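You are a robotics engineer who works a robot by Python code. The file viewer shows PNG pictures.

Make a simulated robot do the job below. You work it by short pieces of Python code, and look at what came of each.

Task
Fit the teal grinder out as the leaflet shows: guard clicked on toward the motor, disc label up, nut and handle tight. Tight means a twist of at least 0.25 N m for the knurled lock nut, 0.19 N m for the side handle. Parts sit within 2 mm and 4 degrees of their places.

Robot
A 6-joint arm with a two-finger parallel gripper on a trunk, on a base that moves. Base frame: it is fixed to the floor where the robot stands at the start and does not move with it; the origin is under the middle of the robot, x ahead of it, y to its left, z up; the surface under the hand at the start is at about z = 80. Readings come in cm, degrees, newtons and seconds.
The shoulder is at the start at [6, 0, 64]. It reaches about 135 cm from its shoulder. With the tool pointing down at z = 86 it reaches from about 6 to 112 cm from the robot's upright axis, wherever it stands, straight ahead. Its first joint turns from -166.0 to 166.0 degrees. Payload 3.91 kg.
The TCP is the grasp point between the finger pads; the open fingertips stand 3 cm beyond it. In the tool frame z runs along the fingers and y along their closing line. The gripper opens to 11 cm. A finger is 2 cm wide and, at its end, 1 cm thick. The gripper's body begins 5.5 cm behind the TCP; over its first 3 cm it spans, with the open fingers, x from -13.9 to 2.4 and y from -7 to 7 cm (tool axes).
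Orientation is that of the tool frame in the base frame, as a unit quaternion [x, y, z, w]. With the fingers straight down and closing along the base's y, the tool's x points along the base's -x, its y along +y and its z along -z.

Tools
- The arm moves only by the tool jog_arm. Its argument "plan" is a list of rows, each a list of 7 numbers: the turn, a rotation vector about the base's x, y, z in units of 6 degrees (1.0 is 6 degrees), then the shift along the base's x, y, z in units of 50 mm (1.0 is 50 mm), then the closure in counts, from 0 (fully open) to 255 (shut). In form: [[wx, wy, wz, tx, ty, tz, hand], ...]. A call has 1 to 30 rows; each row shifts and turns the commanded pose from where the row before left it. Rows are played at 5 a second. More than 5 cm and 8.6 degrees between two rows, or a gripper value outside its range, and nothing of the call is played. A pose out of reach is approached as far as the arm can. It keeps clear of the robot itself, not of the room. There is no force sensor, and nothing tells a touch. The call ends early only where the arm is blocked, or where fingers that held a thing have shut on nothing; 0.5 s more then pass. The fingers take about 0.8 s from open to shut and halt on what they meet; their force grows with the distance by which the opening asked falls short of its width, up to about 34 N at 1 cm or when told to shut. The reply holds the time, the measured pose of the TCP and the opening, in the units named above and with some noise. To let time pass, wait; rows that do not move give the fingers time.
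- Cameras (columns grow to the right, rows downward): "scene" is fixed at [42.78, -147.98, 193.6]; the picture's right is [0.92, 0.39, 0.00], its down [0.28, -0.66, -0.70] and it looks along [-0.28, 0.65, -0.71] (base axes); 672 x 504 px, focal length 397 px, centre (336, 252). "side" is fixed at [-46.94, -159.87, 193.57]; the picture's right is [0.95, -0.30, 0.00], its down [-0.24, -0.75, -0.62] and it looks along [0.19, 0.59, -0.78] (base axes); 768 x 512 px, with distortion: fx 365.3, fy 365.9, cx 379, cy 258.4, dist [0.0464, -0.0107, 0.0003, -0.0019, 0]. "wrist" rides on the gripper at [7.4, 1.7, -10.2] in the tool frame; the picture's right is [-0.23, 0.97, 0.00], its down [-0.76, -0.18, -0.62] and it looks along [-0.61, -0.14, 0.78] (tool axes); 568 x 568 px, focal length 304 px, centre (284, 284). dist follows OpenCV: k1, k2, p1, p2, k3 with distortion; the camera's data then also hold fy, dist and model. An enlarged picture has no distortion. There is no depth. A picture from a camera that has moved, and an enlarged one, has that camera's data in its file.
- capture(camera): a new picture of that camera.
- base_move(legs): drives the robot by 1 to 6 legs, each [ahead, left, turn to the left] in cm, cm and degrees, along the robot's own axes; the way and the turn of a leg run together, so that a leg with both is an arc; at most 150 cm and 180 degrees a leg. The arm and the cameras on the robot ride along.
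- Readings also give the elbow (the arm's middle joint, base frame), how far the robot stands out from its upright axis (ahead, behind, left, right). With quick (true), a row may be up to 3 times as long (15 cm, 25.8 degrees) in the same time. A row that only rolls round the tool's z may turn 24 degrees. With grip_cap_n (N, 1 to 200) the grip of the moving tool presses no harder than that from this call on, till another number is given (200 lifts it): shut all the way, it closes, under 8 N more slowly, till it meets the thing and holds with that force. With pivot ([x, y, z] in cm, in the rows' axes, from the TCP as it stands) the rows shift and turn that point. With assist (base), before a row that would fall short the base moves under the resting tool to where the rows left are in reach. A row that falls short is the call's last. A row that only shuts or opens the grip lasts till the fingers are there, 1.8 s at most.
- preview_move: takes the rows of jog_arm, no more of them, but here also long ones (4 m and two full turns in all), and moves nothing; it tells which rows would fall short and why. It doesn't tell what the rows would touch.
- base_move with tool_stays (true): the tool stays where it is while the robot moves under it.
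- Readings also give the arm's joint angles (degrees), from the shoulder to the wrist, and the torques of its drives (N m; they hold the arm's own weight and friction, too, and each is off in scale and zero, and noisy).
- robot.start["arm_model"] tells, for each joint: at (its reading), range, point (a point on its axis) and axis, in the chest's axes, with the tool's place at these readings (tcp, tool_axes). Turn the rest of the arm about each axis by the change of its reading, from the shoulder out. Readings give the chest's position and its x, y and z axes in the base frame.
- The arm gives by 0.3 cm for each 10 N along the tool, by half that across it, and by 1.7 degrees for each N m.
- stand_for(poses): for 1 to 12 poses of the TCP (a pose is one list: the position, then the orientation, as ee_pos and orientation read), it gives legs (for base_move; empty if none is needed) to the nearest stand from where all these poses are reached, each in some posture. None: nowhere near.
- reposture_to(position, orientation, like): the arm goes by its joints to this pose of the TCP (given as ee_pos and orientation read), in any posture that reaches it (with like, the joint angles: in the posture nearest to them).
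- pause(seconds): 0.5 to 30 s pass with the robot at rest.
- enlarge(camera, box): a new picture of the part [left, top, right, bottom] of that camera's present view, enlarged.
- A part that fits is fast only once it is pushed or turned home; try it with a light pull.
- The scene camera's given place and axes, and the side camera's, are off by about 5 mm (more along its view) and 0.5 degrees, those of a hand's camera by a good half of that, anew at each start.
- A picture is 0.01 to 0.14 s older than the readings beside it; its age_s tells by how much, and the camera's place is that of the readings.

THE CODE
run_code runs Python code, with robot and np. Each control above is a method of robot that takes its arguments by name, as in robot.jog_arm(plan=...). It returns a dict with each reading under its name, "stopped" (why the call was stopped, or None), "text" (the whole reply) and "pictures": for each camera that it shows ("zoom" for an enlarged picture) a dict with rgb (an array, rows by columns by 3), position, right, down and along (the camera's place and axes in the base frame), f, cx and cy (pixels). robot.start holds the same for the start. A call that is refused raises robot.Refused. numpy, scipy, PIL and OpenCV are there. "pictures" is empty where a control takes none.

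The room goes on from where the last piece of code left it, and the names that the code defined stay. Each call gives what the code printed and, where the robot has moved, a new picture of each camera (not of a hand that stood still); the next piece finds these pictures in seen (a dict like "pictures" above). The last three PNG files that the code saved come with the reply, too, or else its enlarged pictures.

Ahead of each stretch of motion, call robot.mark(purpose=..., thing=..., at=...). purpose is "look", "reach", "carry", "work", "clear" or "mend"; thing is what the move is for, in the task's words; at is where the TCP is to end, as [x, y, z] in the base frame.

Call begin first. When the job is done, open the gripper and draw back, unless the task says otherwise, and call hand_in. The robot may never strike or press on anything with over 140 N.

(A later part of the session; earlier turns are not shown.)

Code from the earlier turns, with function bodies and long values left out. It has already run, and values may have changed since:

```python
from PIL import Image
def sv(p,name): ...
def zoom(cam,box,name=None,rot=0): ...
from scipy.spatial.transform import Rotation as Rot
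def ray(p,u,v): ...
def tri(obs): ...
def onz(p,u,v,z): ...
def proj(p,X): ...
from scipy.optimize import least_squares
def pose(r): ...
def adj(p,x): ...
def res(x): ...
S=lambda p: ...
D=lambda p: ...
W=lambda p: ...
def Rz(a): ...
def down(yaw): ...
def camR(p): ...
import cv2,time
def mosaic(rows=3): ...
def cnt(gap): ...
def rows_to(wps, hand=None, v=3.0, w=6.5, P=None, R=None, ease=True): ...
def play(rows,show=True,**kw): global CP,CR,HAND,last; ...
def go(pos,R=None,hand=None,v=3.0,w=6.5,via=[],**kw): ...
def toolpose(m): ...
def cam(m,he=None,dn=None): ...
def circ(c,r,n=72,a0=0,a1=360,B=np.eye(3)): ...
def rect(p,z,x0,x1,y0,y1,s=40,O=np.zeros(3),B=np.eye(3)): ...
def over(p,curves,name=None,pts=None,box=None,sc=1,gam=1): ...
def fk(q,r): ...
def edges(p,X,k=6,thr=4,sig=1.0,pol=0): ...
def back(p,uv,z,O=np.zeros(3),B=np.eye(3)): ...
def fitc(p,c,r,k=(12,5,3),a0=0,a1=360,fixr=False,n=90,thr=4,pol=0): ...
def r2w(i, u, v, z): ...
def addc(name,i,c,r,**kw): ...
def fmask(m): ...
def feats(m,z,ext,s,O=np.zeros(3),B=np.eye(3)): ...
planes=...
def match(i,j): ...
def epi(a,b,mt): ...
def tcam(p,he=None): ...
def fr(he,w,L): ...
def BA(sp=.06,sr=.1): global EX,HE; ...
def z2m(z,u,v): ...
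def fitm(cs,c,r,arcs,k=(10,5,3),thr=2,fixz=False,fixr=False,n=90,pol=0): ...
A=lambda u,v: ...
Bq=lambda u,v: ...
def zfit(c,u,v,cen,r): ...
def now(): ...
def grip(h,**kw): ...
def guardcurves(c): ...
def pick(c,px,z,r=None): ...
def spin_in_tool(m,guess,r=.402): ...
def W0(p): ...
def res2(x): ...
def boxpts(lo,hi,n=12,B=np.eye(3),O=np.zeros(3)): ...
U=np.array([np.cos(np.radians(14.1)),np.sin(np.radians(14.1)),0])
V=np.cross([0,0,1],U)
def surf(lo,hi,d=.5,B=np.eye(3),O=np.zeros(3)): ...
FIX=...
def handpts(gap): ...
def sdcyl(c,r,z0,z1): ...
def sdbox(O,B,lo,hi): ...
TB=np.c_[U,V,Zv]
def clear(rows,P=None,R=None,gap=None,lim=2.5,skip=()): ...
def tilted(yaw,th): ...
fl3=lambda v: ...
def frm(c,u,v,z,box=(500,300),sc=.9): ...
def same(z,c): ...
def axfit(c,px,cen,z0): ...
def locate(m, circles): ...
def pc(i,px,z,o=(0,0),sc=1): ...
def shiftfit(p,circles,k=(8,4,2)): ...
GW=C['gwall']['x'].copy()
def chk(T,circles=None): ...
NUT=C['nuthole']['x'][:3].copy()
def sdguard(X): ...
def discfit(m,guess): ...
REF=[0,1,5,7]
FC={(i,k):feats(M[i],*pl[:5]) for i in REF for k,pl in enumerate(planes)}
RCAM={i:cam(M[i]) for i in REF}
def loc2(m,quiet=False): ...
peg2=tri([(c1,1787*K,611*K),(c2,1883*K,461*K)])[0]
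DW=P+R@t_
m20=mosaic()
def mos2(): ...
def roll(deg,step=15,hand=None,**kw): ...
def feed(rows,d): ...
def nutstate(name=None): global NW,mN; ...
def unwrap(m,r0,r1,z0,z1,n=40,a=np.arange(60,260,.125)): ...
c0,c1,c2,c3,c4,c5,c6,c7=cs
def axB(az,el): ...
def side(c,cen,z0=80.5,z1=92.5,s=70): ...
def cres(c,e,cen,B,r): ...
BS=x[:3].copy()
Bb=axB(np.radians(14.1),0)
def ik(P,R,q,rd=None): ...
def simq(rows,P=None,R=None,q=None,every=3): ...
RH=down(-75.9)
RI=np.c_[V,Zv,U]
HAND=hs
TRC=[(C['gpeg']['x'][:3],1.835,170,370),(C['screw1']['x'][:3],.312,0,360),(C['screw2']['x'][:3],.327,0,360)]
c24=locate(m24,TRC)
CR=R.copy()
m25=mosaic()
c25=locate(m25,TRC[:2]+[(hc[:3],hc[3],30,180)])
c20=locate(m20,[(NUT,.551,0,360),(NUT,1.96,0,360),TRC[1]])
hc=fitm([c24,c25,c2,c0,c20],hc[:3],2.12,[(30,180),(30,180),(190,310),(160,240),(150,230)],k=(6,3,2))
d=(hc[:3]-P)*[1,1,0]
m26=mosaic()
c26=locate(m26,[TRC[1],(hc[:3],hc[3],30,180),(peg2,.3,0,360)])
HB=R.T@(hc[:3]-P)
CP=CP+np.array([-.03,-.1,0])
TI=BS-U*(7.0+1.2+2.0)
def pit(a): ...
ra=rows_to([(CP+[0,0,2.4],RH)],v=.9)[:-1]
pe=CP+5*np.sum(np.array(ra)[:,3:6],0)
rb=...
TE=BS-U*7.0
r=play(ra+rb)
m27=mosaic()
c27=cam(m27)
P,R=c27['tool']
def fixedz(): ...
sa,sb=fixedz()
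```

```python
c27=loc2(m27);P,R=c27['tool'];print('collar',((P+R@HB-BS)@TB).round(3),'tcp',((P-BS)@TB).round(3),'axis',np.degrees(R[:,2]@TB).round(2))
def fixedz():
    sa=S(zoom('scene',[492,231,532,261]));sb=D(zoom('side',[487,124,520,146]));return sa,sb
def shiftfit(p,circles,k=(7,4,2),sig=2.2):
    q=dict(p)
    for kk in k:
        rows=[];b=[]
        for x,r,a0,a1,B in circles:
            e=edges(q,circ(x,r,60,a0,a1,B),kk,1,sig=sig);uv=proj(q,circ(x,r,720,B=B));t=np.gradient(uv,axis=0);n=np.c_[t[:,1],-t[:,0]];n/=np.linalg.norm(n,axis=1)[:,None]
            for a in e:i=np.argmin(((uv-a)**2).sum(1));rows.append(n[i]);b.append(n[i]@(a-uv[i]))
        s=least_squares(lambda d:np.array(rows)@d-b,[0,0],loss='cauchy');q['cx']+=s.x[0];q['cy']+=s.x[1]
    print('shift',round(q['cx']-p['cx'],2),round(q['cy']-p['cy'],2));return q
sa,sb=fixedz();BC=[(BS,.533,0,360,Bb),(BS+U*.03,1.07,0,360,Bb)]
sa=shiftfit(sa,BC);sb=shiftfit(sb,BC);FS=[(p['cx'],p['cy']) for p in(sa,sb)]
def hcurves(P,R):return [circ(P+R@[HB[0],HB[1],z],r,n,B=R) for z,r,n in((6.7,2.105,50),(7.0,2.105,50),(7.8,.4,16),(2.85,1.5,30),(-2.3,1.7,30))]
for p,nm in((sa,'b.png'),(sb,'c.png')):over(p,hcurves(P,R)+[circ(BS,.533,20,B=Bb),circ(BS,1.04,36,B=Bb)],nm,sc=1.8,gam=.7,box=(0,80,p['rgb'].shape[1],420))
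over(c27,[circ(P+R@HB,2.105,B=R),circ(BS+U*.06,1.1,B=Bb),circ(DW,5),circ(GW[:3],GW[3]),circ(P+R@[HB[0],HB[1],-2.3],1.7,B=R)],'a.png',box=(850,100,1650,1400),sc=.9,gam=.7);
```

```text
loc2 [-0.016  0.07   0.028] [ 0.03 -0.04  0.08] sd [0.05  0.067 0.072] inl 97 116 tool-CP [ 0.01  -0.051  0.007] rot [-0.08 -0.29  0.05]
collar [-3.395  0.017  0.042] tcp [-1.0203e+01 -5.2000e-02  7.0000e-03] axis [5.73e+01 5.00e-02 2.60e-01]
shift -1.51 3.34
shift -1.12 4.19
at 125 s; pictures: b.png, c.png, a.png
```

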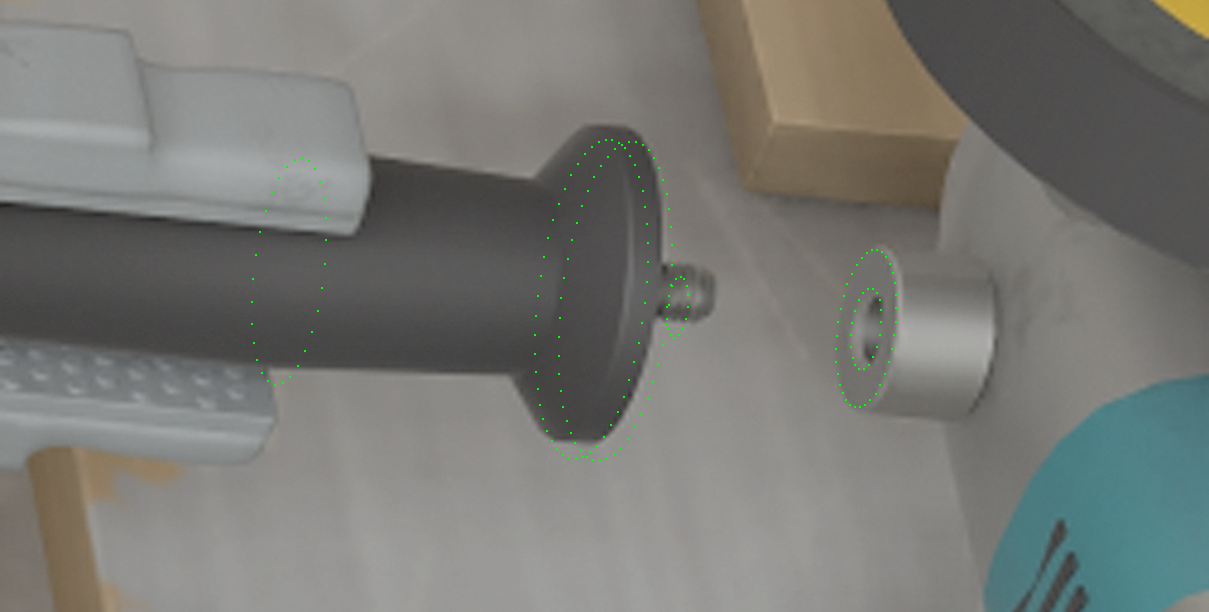

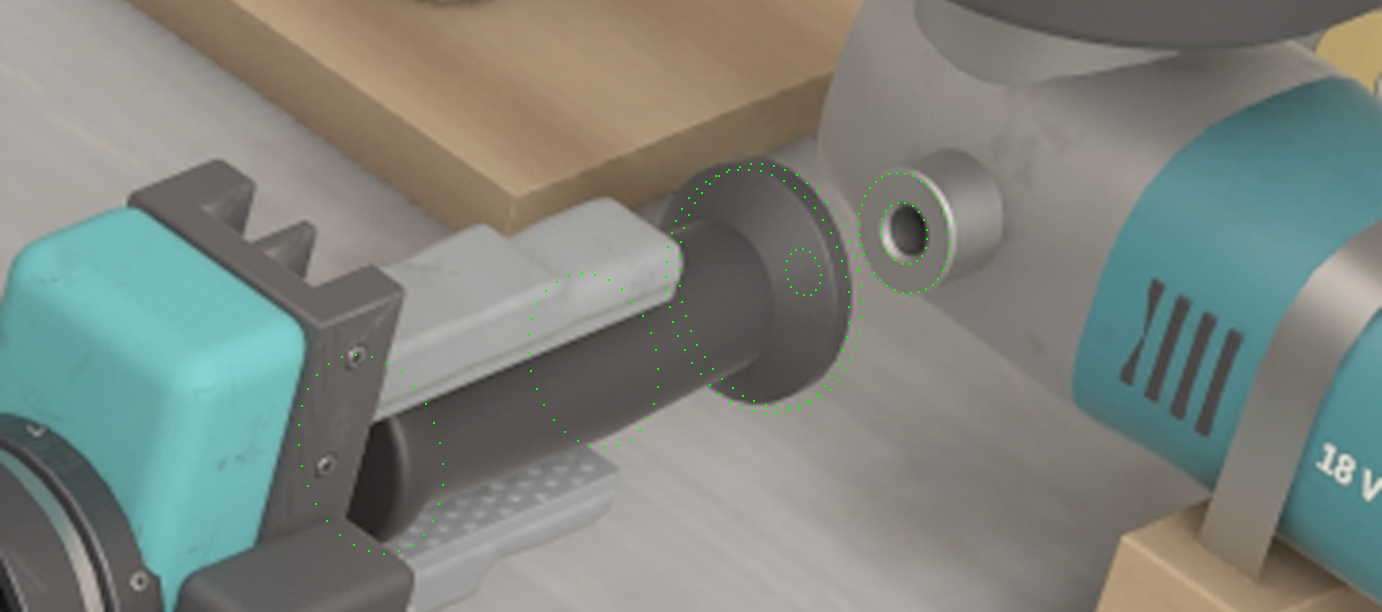

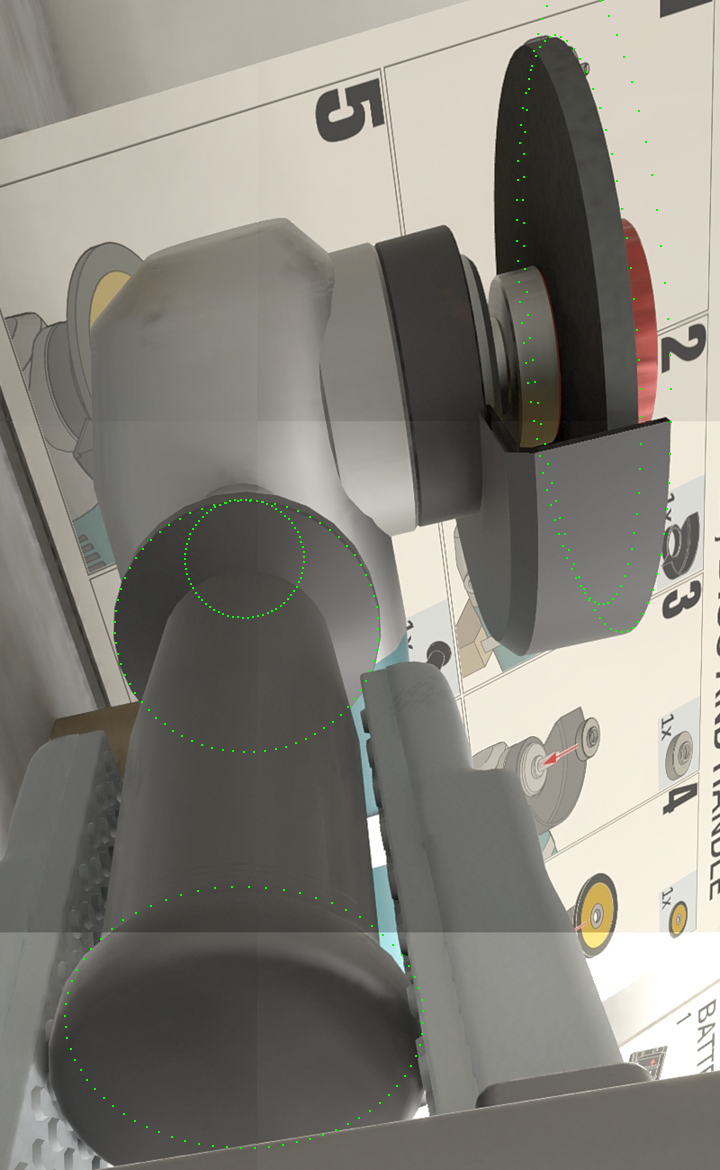

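```python
I3=np.eye(3)
GRC=[(DW-[0,0,.5],5,60,175,I3),(DW,5,125,180,I3),(DW-[0,0,.5],5,20,90,I3),(GW[:3],GW[3],198,255,I3)]
def loc3(m,circles,ks=(9,5,3)):
    dn=m.get('dn',np.zeros(6))
    for k in ks:
        c=cam(m,dn=dn);E=[edges(c,circ(x,r,50,a0,a1,B),k,3) for x,r,a0,a1,B in circles]
        def f(d):
            c=cam(m,dn=d);e=np.concatenate([cres(c,e,x,B,r) for(x,r,_,_,B),e in zip(circles,E) if len(e)])/(k/5)
            e=np.r_[e,np.concatenate([epi(RCAM[i],c,v) for i,v in m['mt'].items()])/(k/5)] if m.get('mt') else e
            return np.r_[np.sign(e)*np.sqrt(np.log1p(e**2)),d[:3]/.15,d[3:]/np.radians(.15)]
        s=least_squares(f,dn,x_scale=[1,1,1,.05,.05,.05],diff_step=None);dn=s.x
    m['dn']=dn;c=cam(m);sd=np.sqrt(np.diag(np.linalg.inv(s.jac.T@s.jac)))
    print('loc3',dn[:3].round(3),np.degrees(dn[3:]).round(2),'sd',sd[:3].round(3),'inl',(abs(s.fun)<1).sum(),len(s.fun));return c
def matches(m):
    mt={i:[] for i in REF}
    for k,pl in enumerate(planes[:2]):
        b=feats(m,*pl[:5])
        if len(b[0])<2:continue
        for i in REF:
            a=FC[i,k]
            for m1,m2 in cv2.BFMatcher().knnMatch(a[2],b[2],k=2):
                if m1.distance<.8*m2.distance and np.linalg.norm(a[0][m1.queryIdx]-b[0][m1.trainIdx])<1.2:mt[i].append(np.r_[a[1][m1.queryIdx],b[1][m1.trainIdx]])
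    m['mt']={i:np.array(v) for i,v in mt.items() if v}
matches(m27);c27=loc3(m27,GRC);P,R=c27['tool'];print('collar',((P+R@HB-BS)@TB).round(3),'tcp',((P-BS)@TB).round(3),'axis',np.degrees(R[:,2]@TB).round(2))
def hull_res(p,e,cen,Rm,prof):
    pts_=np.vstack([proj(p,circ(cen+Rm[:,2]*z,r,120,B=Rm)) for z,r in prof]);from scipy.spatial import ConvexHull
    eq=ConvexHull(pts_).equations;return (e@eq[:,:2].T+eq[:,2]).max(1)
def hull_edges(p,cen,Rm,prof,k,sig,cosmin=-.25):
    from scipy.spatial import ConvexHull
    X=np.vstack([circ(cen+Rm[:,2]*z,r,120,B=Rm) for z,r in prof]);uv=proj(p,X);h=ConvexHull(uv).vertices
    e=edges(p,X[h],k,1,sig=sig);c_=uv.mean(0);ax=proj(p,cen+Rm[:,2])[0]-proj(p,cen)[0];ax/=np.linalg.norm(ax);d=e-c_
    return e[(d@ax)/np.linalg.norm(d,axis=1)>cosmin]
prof=[(-.3,2.1),(0,2.1)]
def collarfit(views,cen,Rm):
    for k in(14,6,3):
        E=[hull_edges(p,cen,Rm,prof,k,sg,-.05) for p,sg in views]
        s=least_squares(lambda x:np.concatenate([hull_res(p,e,x,Rm,prof) for(p,_),e in zip(views,E)]),cen,loss='cauchy',f_scale=k/4);cen=s.x
    print('collar face',((cen-BS)@TB).round(3),(abs(s.fun)<1).sum(),len(s.fun));return cen
g=P+R@[HB[0],HB[1],7.0]
k1=collarfit([(sa,2),(sb,2)],g,R);k2=collarfit([(sa,2),(sb,2),(c27,1)],k1,R);k3=collarfit([(sa,2),(c27,1)],k1,R);print('in tool',R.T@(k2-P))
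for p,nm in((sa,'b.png'),(sb,'c.png')):over(p,[circ(k2+R[:,2]*z,r,n,B=R) for z,r,n in((-.3,2.1,50),(0,2.1,50),(1.2,.39,16),(-4.15,1.5,30),(-9.6,1.7,30))]+[P+np.array([[sx*.96,sy*1.62,z] for sx in(1,-1) for sy in(1,-1) for z in np.linspace(2.785,-3,12)])@R.T],nm,sc=1.8,gam=.7,box=(0,80,p['rgb'].shape[1],420))
over(c27,[circ(k2,2.1,B=R),circ(BS+U*1.2,1.1,B=Bb),circ(DW,5),circ(DW-[0,0,.5],5),circ(GW[:3],GW[3]),circ(k2-R[:,2]*9.7,1.7,B=R)],'a.png',box=(850,100,1650,1400),sc=.9,gam=.7);
```

```text
loc3 [0.072 0.127 0.137] [-0.    0.17 -0.02] sd [0.016 0.007 0.007] inl 282 342
collar [-3.296  0.04   0.125] tcp [-10.103  -0.018   0.115] axis [ 5.73e+01 -5.00e-02  5.00e-02]
collar face [-3.335  0.18   0.158] 112 125
collar face [-3.332  0.184  0.154] 163 183
collar face [-3.332  0.184  0.153] 110 120
in tool [0.2078091  0.03308636 6.77133116]
at 125 s; pictures: b.png, c.png, a.png
```

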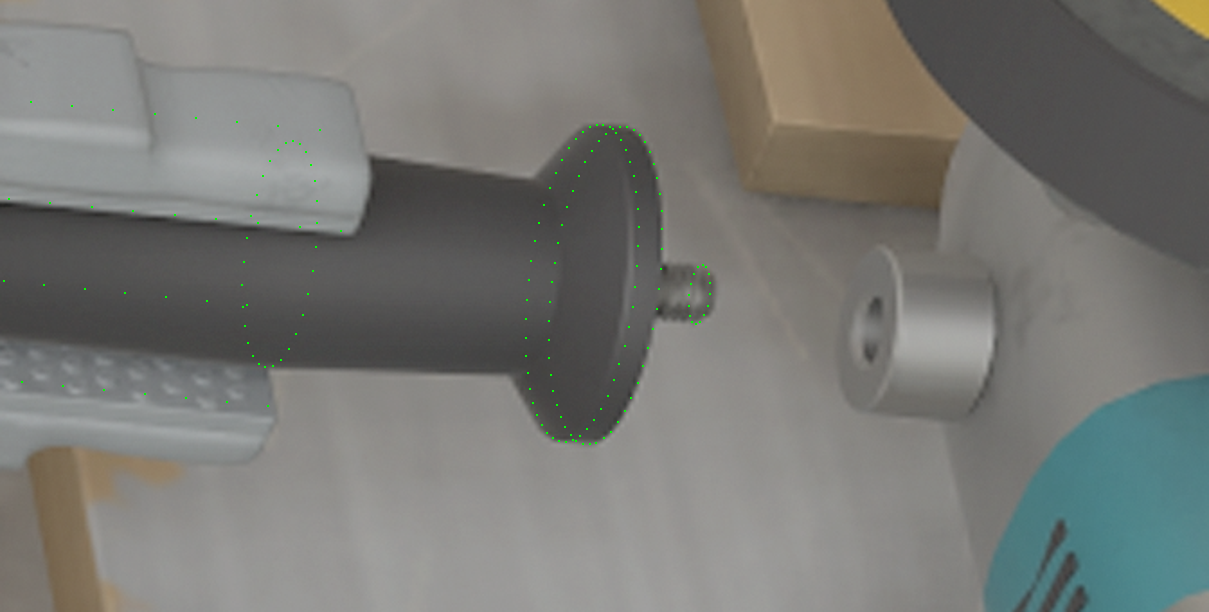

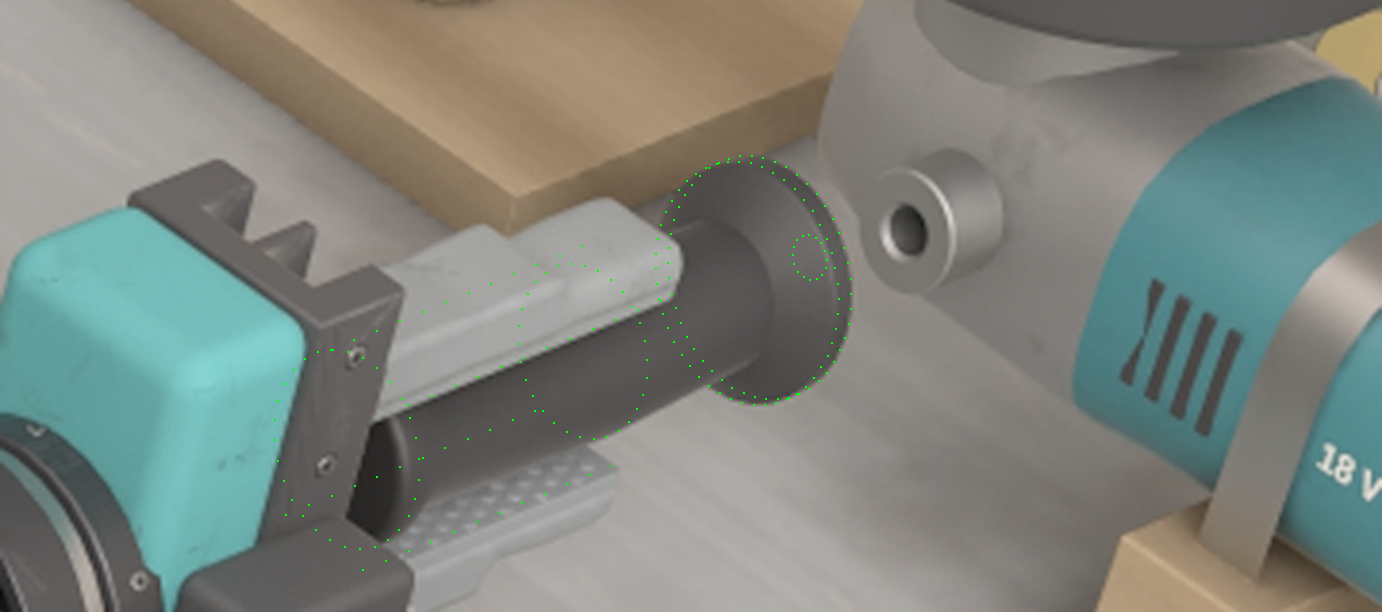

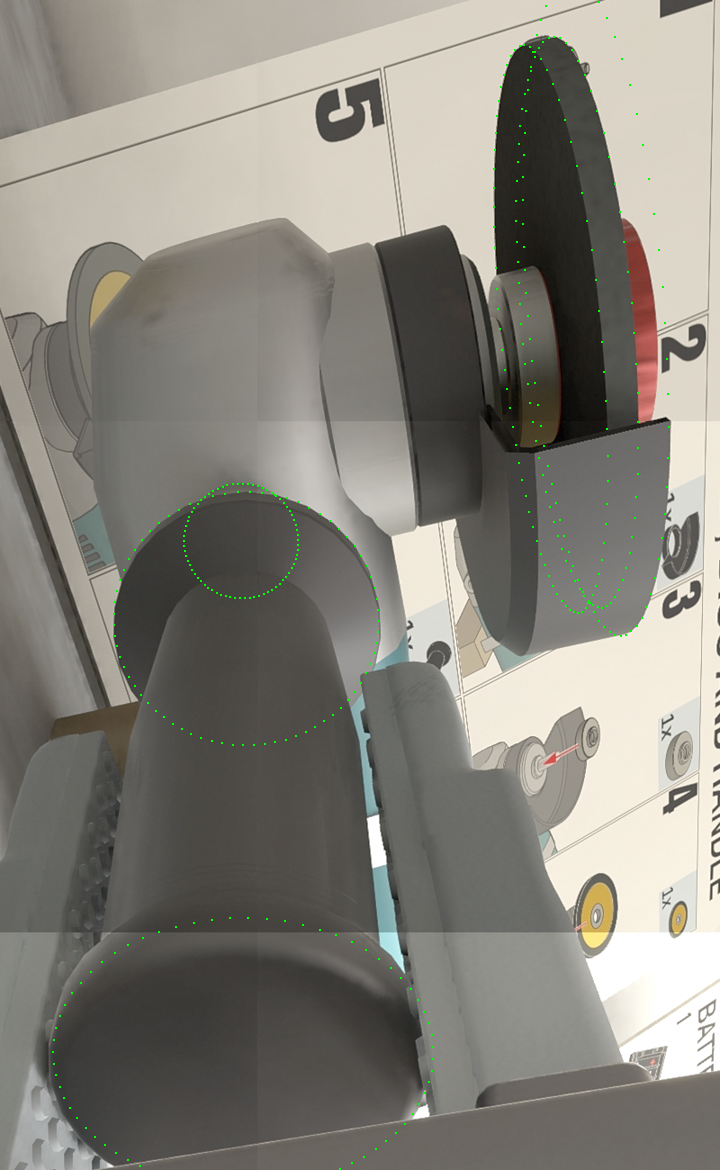

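```python
HK=R.T@(k2-P);mH=m27;KC=k2.copy()
def hstate(wrist=True,pics=True,guess=None):
    global mH,KC,cH
    sa,sb=fixedz()
    for p,(a,b) in zip((sa,sb),FS):p['cx'],p['cy']=a,b
    if wrist:
        m=mosaic();m['dn']=mH['dn'];cH=loc3(m,GRC,(14,8,4,3));mH=m;P,R=cH['tool'];g=P+R@HK
        print('by wrist',((g-BS)@TB).round(3),'axis',np.degrees(R[:,2]@TB)[1:].round(2))
    else:g=guess;R=CR
    KC=collarfit([(sa,2),(sb,2)],g,R)
    if pics:
        a=over(sa,[circ(KC+R[:,2]*z,r,n,B=R) for z,r,n in((0,2.1,40),)],sc=1.5,gam=.7,box=(120,110,620,380));b=over(sb,[circ(KC,2.1,40,B=R)],sc=1.5,gam=.7,box=(160,110,660,380))
        Image.fromarray(np.hstack([np.array(a),np.array(b)])).save('b.png')
go(CP+TB@[1.85,-.184,-.154],v=.7);hstate()
```

```text
t 125.7 pos [ 59.06 -24.97  86.9 ] err [ 0.05 -0.11 -0.04] rot err [-0.15 -0.19  0.09] gap 3.21 stop None 
  q [42.1, -1.3, 0.0, 137.5, 115.9, 67.6, -51.7] tq [0.7, -23.85, 1.73, -16.24, 1.25, 1.27, -0.36]
loc3 [0.096 0.09  0.116] [0.29 0.17 0.01] sd [0.015 0.03  0.006] inl 156 189
by wrist [-1.521  0.031 -0.03 ] axis [0.03 0.06]
collar face [-1.468  0.018  0.003] 105 123
at 126 s; pictures: scene, wrist, side, b.png
```

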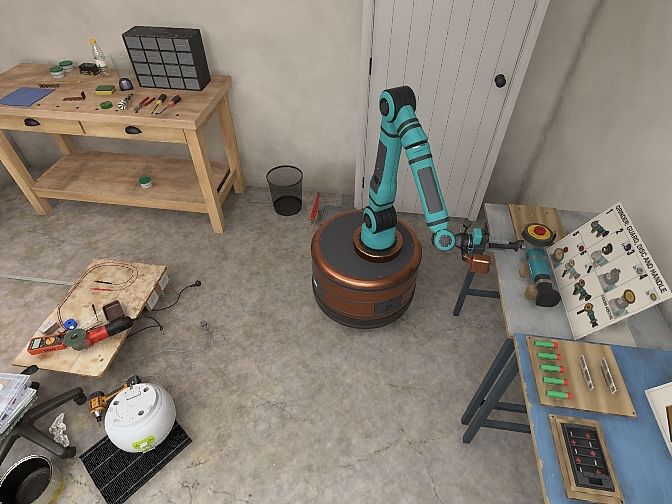

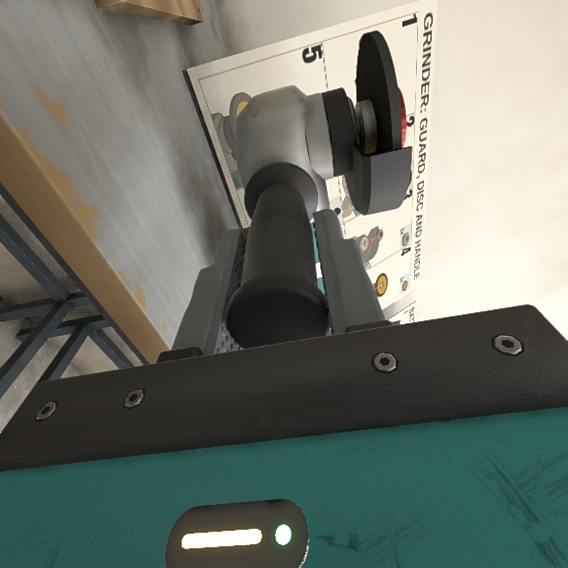

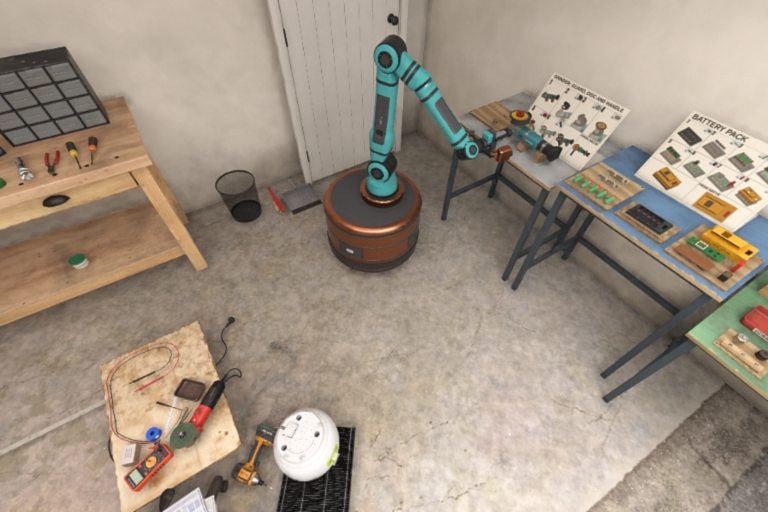

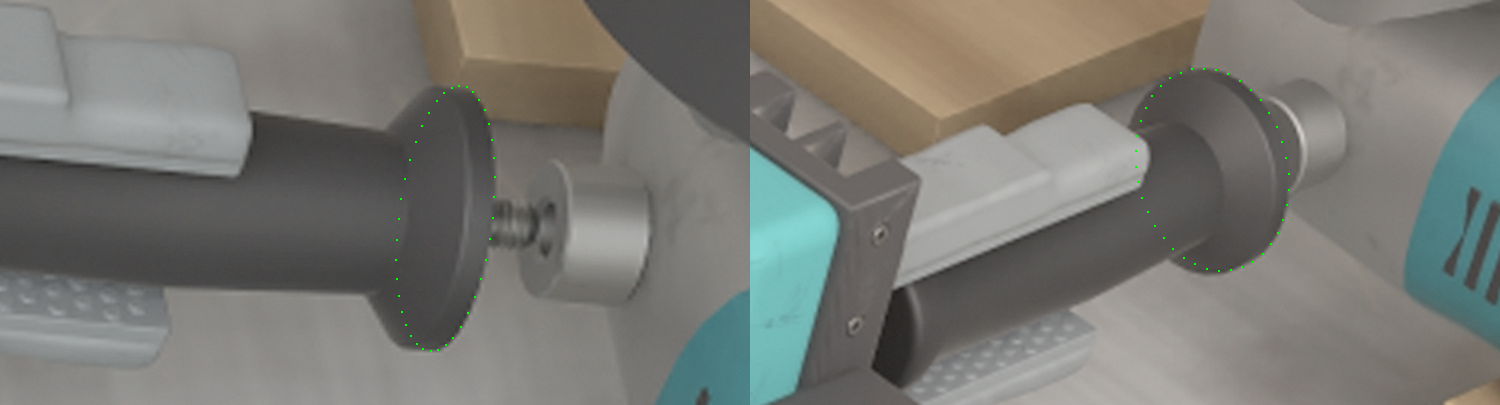

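```python
def ucol():P,R=cH['tool'];return (P+R@HK-BS)@U
u0=ucol()-CP@U
go(CP+TB@[.65,-.02,.01],v=.22);hstate();lag=u0+CP@U-ucol();print('lag',lag)
n=0
while lag<.12 and n<3:
    go(CP+U*.22,v=.22);hstate();lag=u0+CP@U-ucol();print('lag',lag);n+=1
```

```text
t 126.8 pos [ 59.58 -24.72  87.04] err [-0.06  0.    0.09] rot err [-0.28 -0.09  0.09] gap 3.21 stop None 
  q [41.4, -1.0, 0.0, 137.1, 116.3, 67.0, -51.8] tq [-0.37, -23.01, 1.58, -17.03, 0.87, 0.96, -0.14]
loc3 [-0.009  0.054  0.102] [0.2  0.15 0.01] sd [0.014 0.029 0.006] inl 167 190
by wrist [-0.911  0.056  0.018] axis [ 0.09 -0.03]
collar face [-0.833  0.022  0.002] 108 121
lag 0.04000342689718206
t 127.2 pos [ 59.58 -24.72  87.04] err [-0.27 -0.05  0.09] rot err [-0.28 -0.09  0.09] gap 3.21 stop None 
  q [41.4, -1.0, 0.0, 137.1, 116.4, 66.9, -51.8] tq [-2.03, -21.18, 2.19, -16.39, 0.98, 1.08, -0.24]
loc3 [-0.01   0.056  0.1  ] [0.21 0.14 0.01] sd [0.014 0.029 0.006] inl 166 192
by wrist [-0.912  0.055  0.017] axis [ 0.08 -0.03]
collar face [-0.832  0.023  0.001] 108 121
lag 0.2617037828606633
at 127 s; pictures: scene, wrist, side, b.png
```

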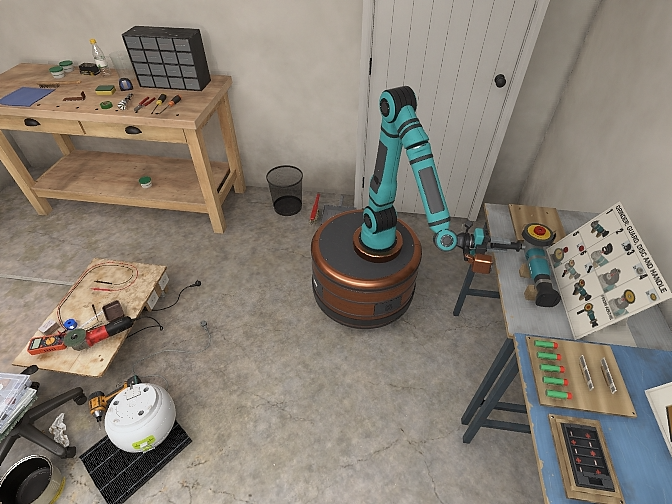

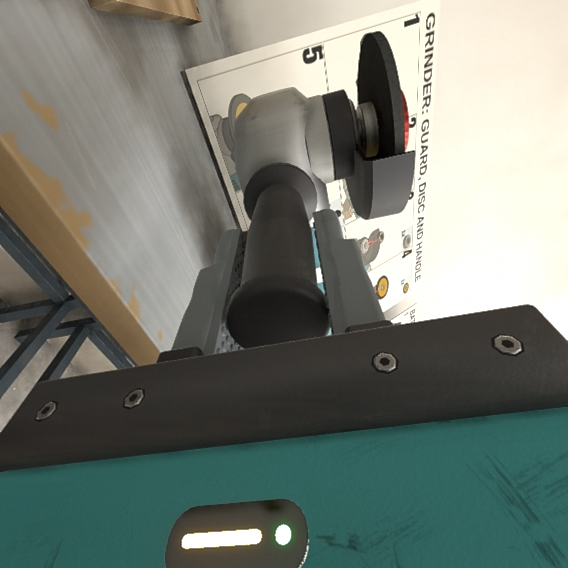

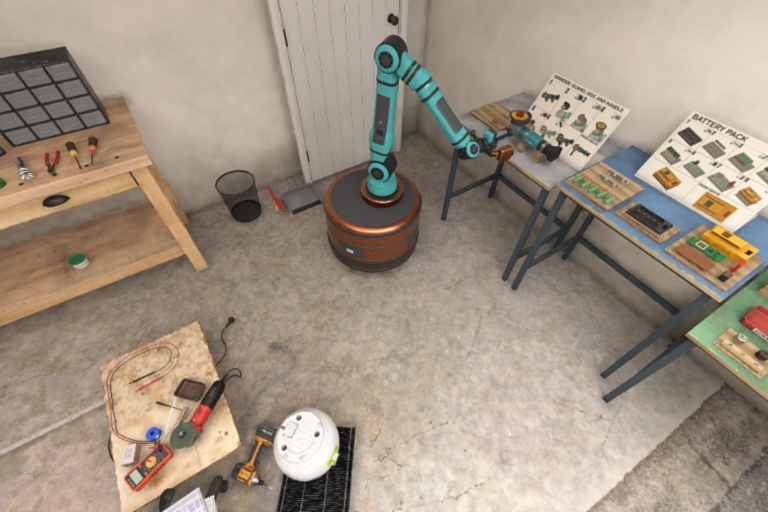

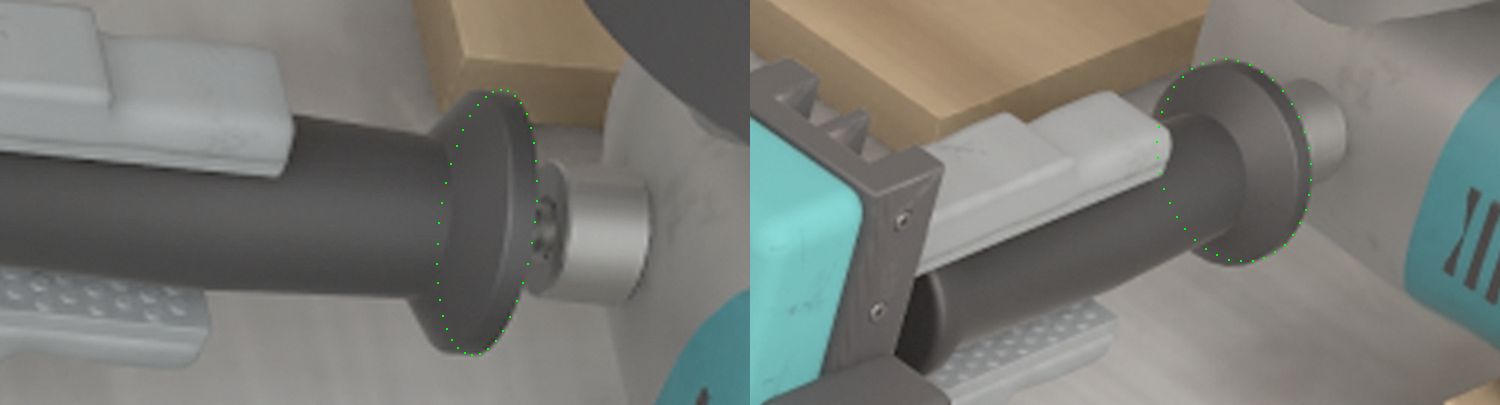

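```python
def rollp(deg,step,off,fd=0,hand=None):
    rows=roll(deg,step,hand);R=CR.copy();off=np.array([off[0],off[1],0.])
    for x in rows:
        R2=Rot.from_rotvec(np.radians(np.array(x[:3])*6)).as_matrix()@R
        x[3:6]=map(float,((R-R2)@off+U*fd*np.linalg.norm(x[:3])*6/abs(deg))/5);R=R2
    return rows
robot.mark(purpose='work',thing='side handle',at=fl3(BS-U*6.8))
r=play(rollp(216,14,[.19,.02],.04));now()
hstate(wrist=False,guess=KC+U*.07)
m=mosaic();m['dn']=mH['dn'];c=cam(m);P,R=c['tool']
over(c,[circ(P+R@HK,2.1,B=R),circ(DW,5),circ(GW[:3],GW[3])],'a.png',box=(0,0,2272,1500),sc=.5,gam=.8);
```

```text
t 131.1 pos [ 59.58 -24.32  87.16] err [-0.23  0.02  0.06] rot err [-0.7  -0.02 -0.19] gap 3.21 stop None 
  q [40.9, -1.5, 0.0, 137.4, 116.8, 66.3, 163.8] tq [1.18, -17.77, 2.42, -16.1, 0.95, 0.33, -0.03]
cam-tool [ 59.46 -24.24  87.14] d [-0.35  0.1   0.04] drot [-0.65  0.11 -0.21]
collar face [-0.754  0.021 -0.002] 103 119
at 131 s; pictures: scene, wrist, side, b.png, a.png
```

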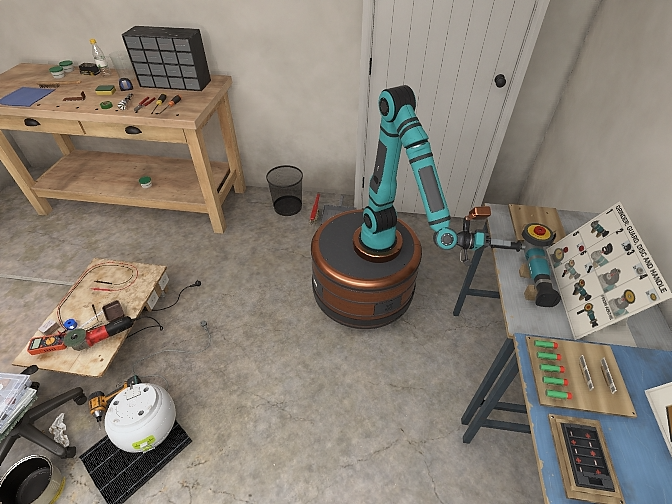

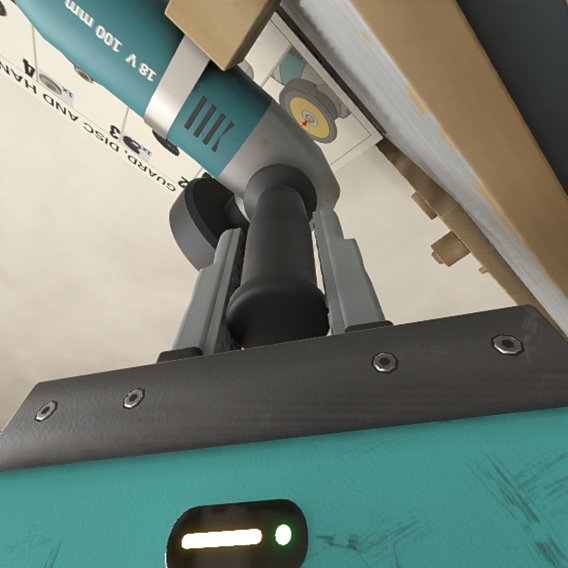

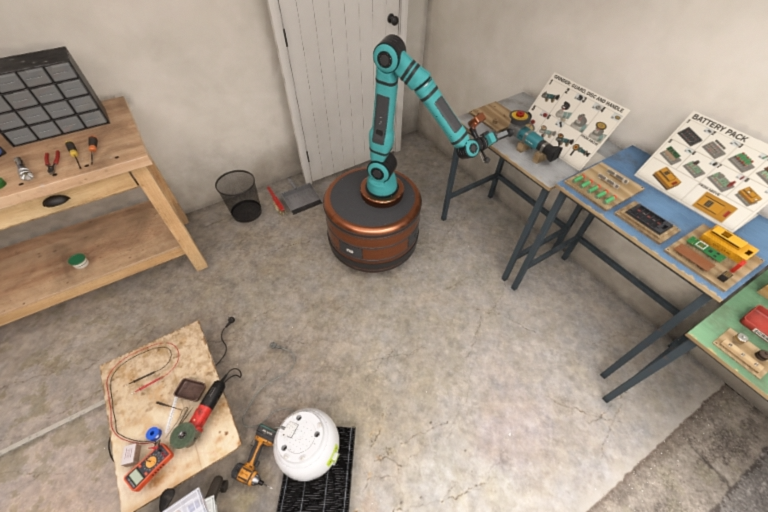

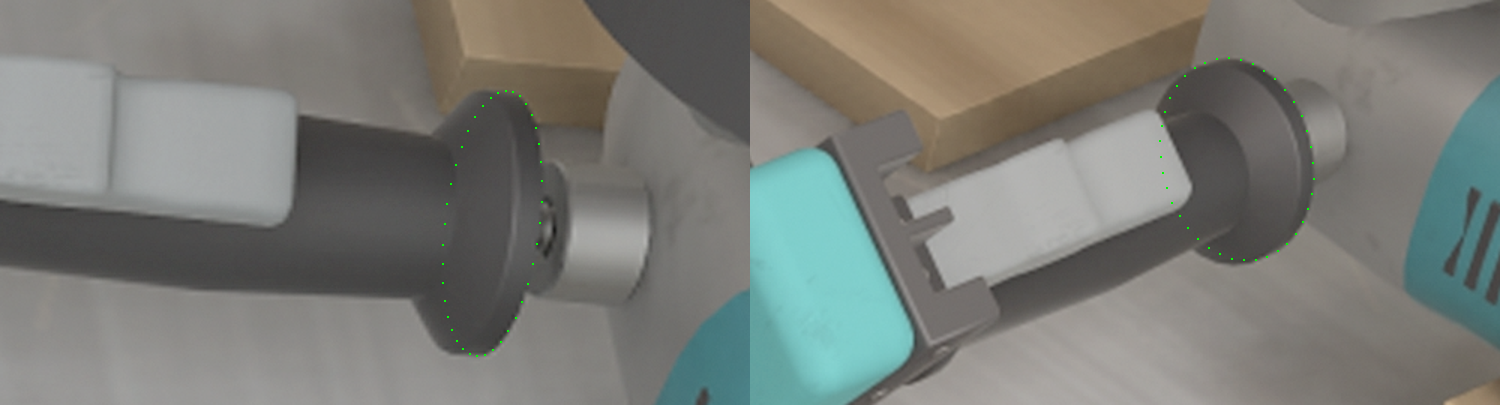

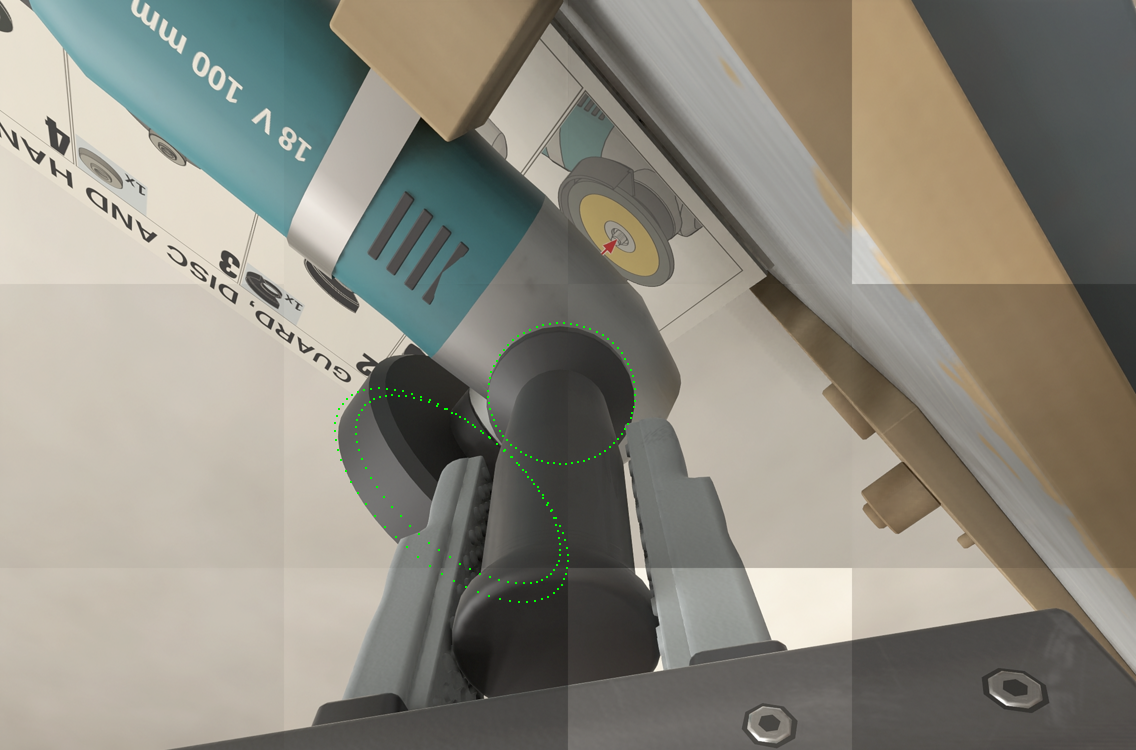

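```python
r=go(CP-U*.42,v=.22);hstate(wrist=False,guess=KC)
```

```text
t 131.7 pos [ 59.58 -24.32  87.17] err [0.17 0.12 0.07] rot err [-0.51 -0.07 -0.15] gap 3.21 stop None 
  q [41.0, -1.5, 0.0, 137.4, 116.7, 66.5, 163.9] tq [3.49, -19.61, 1.32, -14.67, 1.25, 0.26, -0.02]
collar face [-0.754  0.022 -0.002] 103 119
at 132 s; pictures: scene, wrist, side, b.png
```

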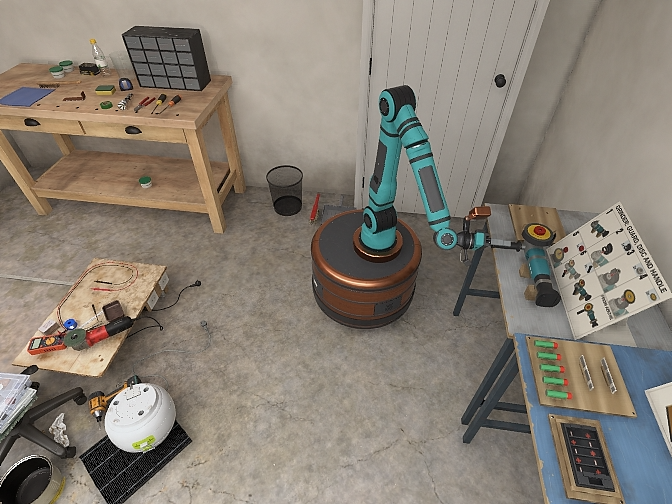

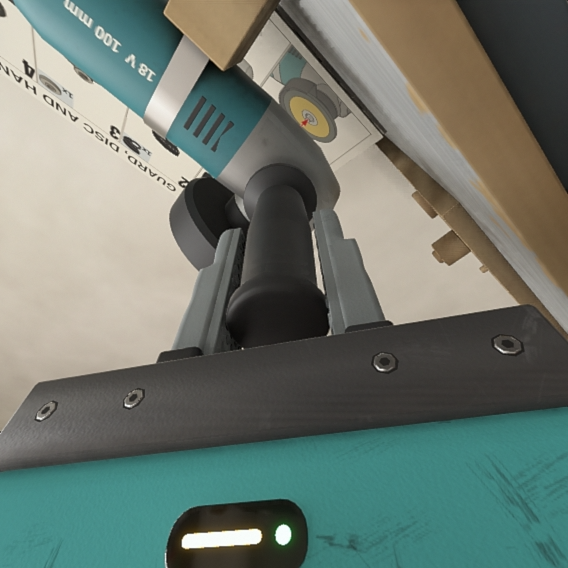

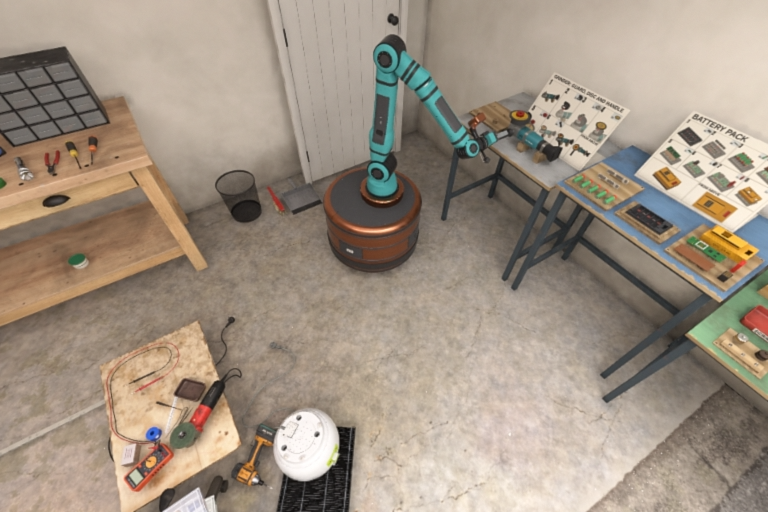

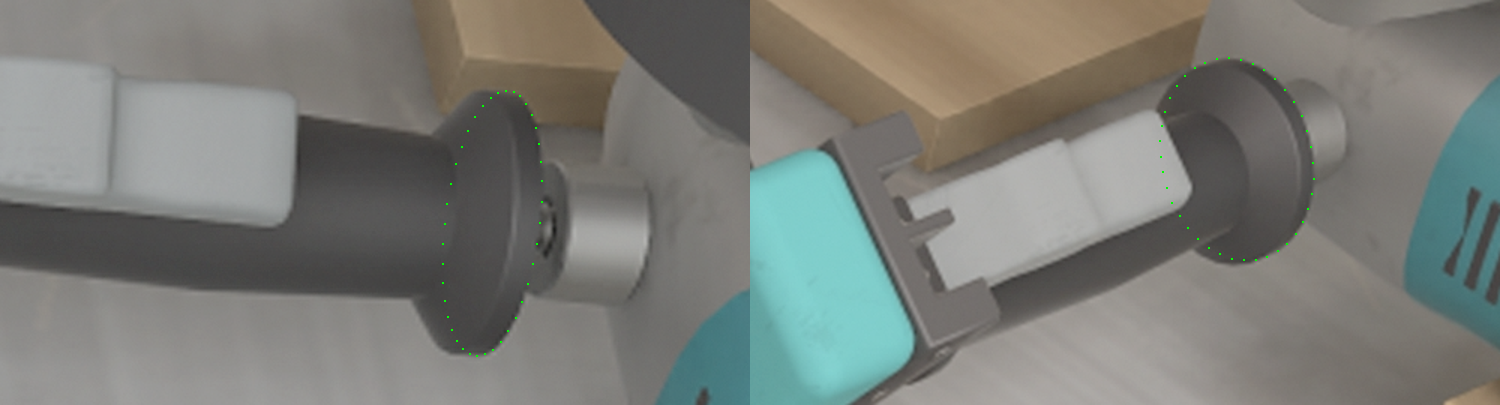

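```python
from scipy.spatial import ConvexHull
def hand_in_tool(m,g,par=None):
    t=tcam(m);g=np.array(g,float);free=par is None;par=np.array([-9.6,1.7,2.1]) if free else par
    def prs(par):return [[(-.3,par[2]),(0,par[2])],[(par[0]-.2,par[1]),(par[0]+.2,par[1])]]
    for k in(20,8,3):
        E=[]
        for j,pr in enumerate(prs(par)):
            X=np.vstack([circ(g+[0,0,z],r,200) for z,r in pr]);uv=proj(t,X);e=edges(t,X[ConvexHull(uv).vertices],k,3);d=e-uv.mean(0);cs_=-d[:,1]/np.linalg.norm(d,axis=1)
            E.append(e[cs_>-.1] if j==0 else e[(cs_<.3)&(cs_>-.6)])
        def f(x):
            gg,pp=(g,x) if free else (x,par)
            return np.concatenate([hull_res(t,e,gg,I3,pr) for e,pr in zip(E,prs(pp))])
        s=least_squares(f,par if free else g,loss='cauchy',f_scale=k/4)
        if free:par=s.x
        else:g=s.x
    print('handle in tool',g.round(3),par.round(3),(abs(s.fun)<1.2).sum(),len(s.fun));return g,par
_,HPAR=hand_in_tool(m27,[.2,0,6.77]);hand_in_tool(m27,[.2,0,6.77],HPAR);hand_in_tool(m25,[.3,.08,6.85],HPAR)
hO=cnt(4.5)
play([[0,0,0,*map(float,U*.17/5),255.],[0,0,0,0,0,0,hO]]);hstate(wrist=False,guess=KC);mo=mos2();g,_=hand_in_tool(mo,[.2,0,6.77],HPAR)
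if np.linalg.norm(((KC-BS)@TB)[1:])<.06 and np.linalg.norm(g-[.2,0,6.77])<.25:
    play(feed(roll(-330,23.7),CR@[.19,0,0]));now();mo=mos2();g,_=hand_in_tool(mo,[0,0,6.77],HPAR);hstate(wrist=False,guess=KC)
over(tcam(mo),[circ(g,2.1),circ(g+[0,0,HPAR[0]-.2],HPAR[1])],'a.png',box=(700,550,1600,1450),sc=.8,gam=.7);
```

```text
handle in tool [0.2  0.   6.77] [-9.619  1.699  2.125] 93 128
handle in tool [1.940e-01 3.000e-03 6.768e+00] [-9.619  1.699  2.125] 103 136
handle in tool [0.17  0.092 6.895] [-9.619  1.699  2.125] 101 140
t 132.4 pos [ 59.54 -24.42  87.05] err [-0.03 -0.02 -0.05] rot err [-0.38  0.1  -0.22] gap 4.52 stop None 
  q [41.1, -1.5, 0.0, 137.4, 116.6, 66.5, 164.0] tq [0.87, -21.9, 1.46, -16.2, 1.07, 1.31, 0.09]
collar face [-0.755  0.021  0.001] 103 119
handle in tool [-9.100e-02  6.000e-03  6.931e+00] [-9.619  1.699  2.125] 106 143
at 132 s; pictures: scene, wrist, side, b.png, a.png
```

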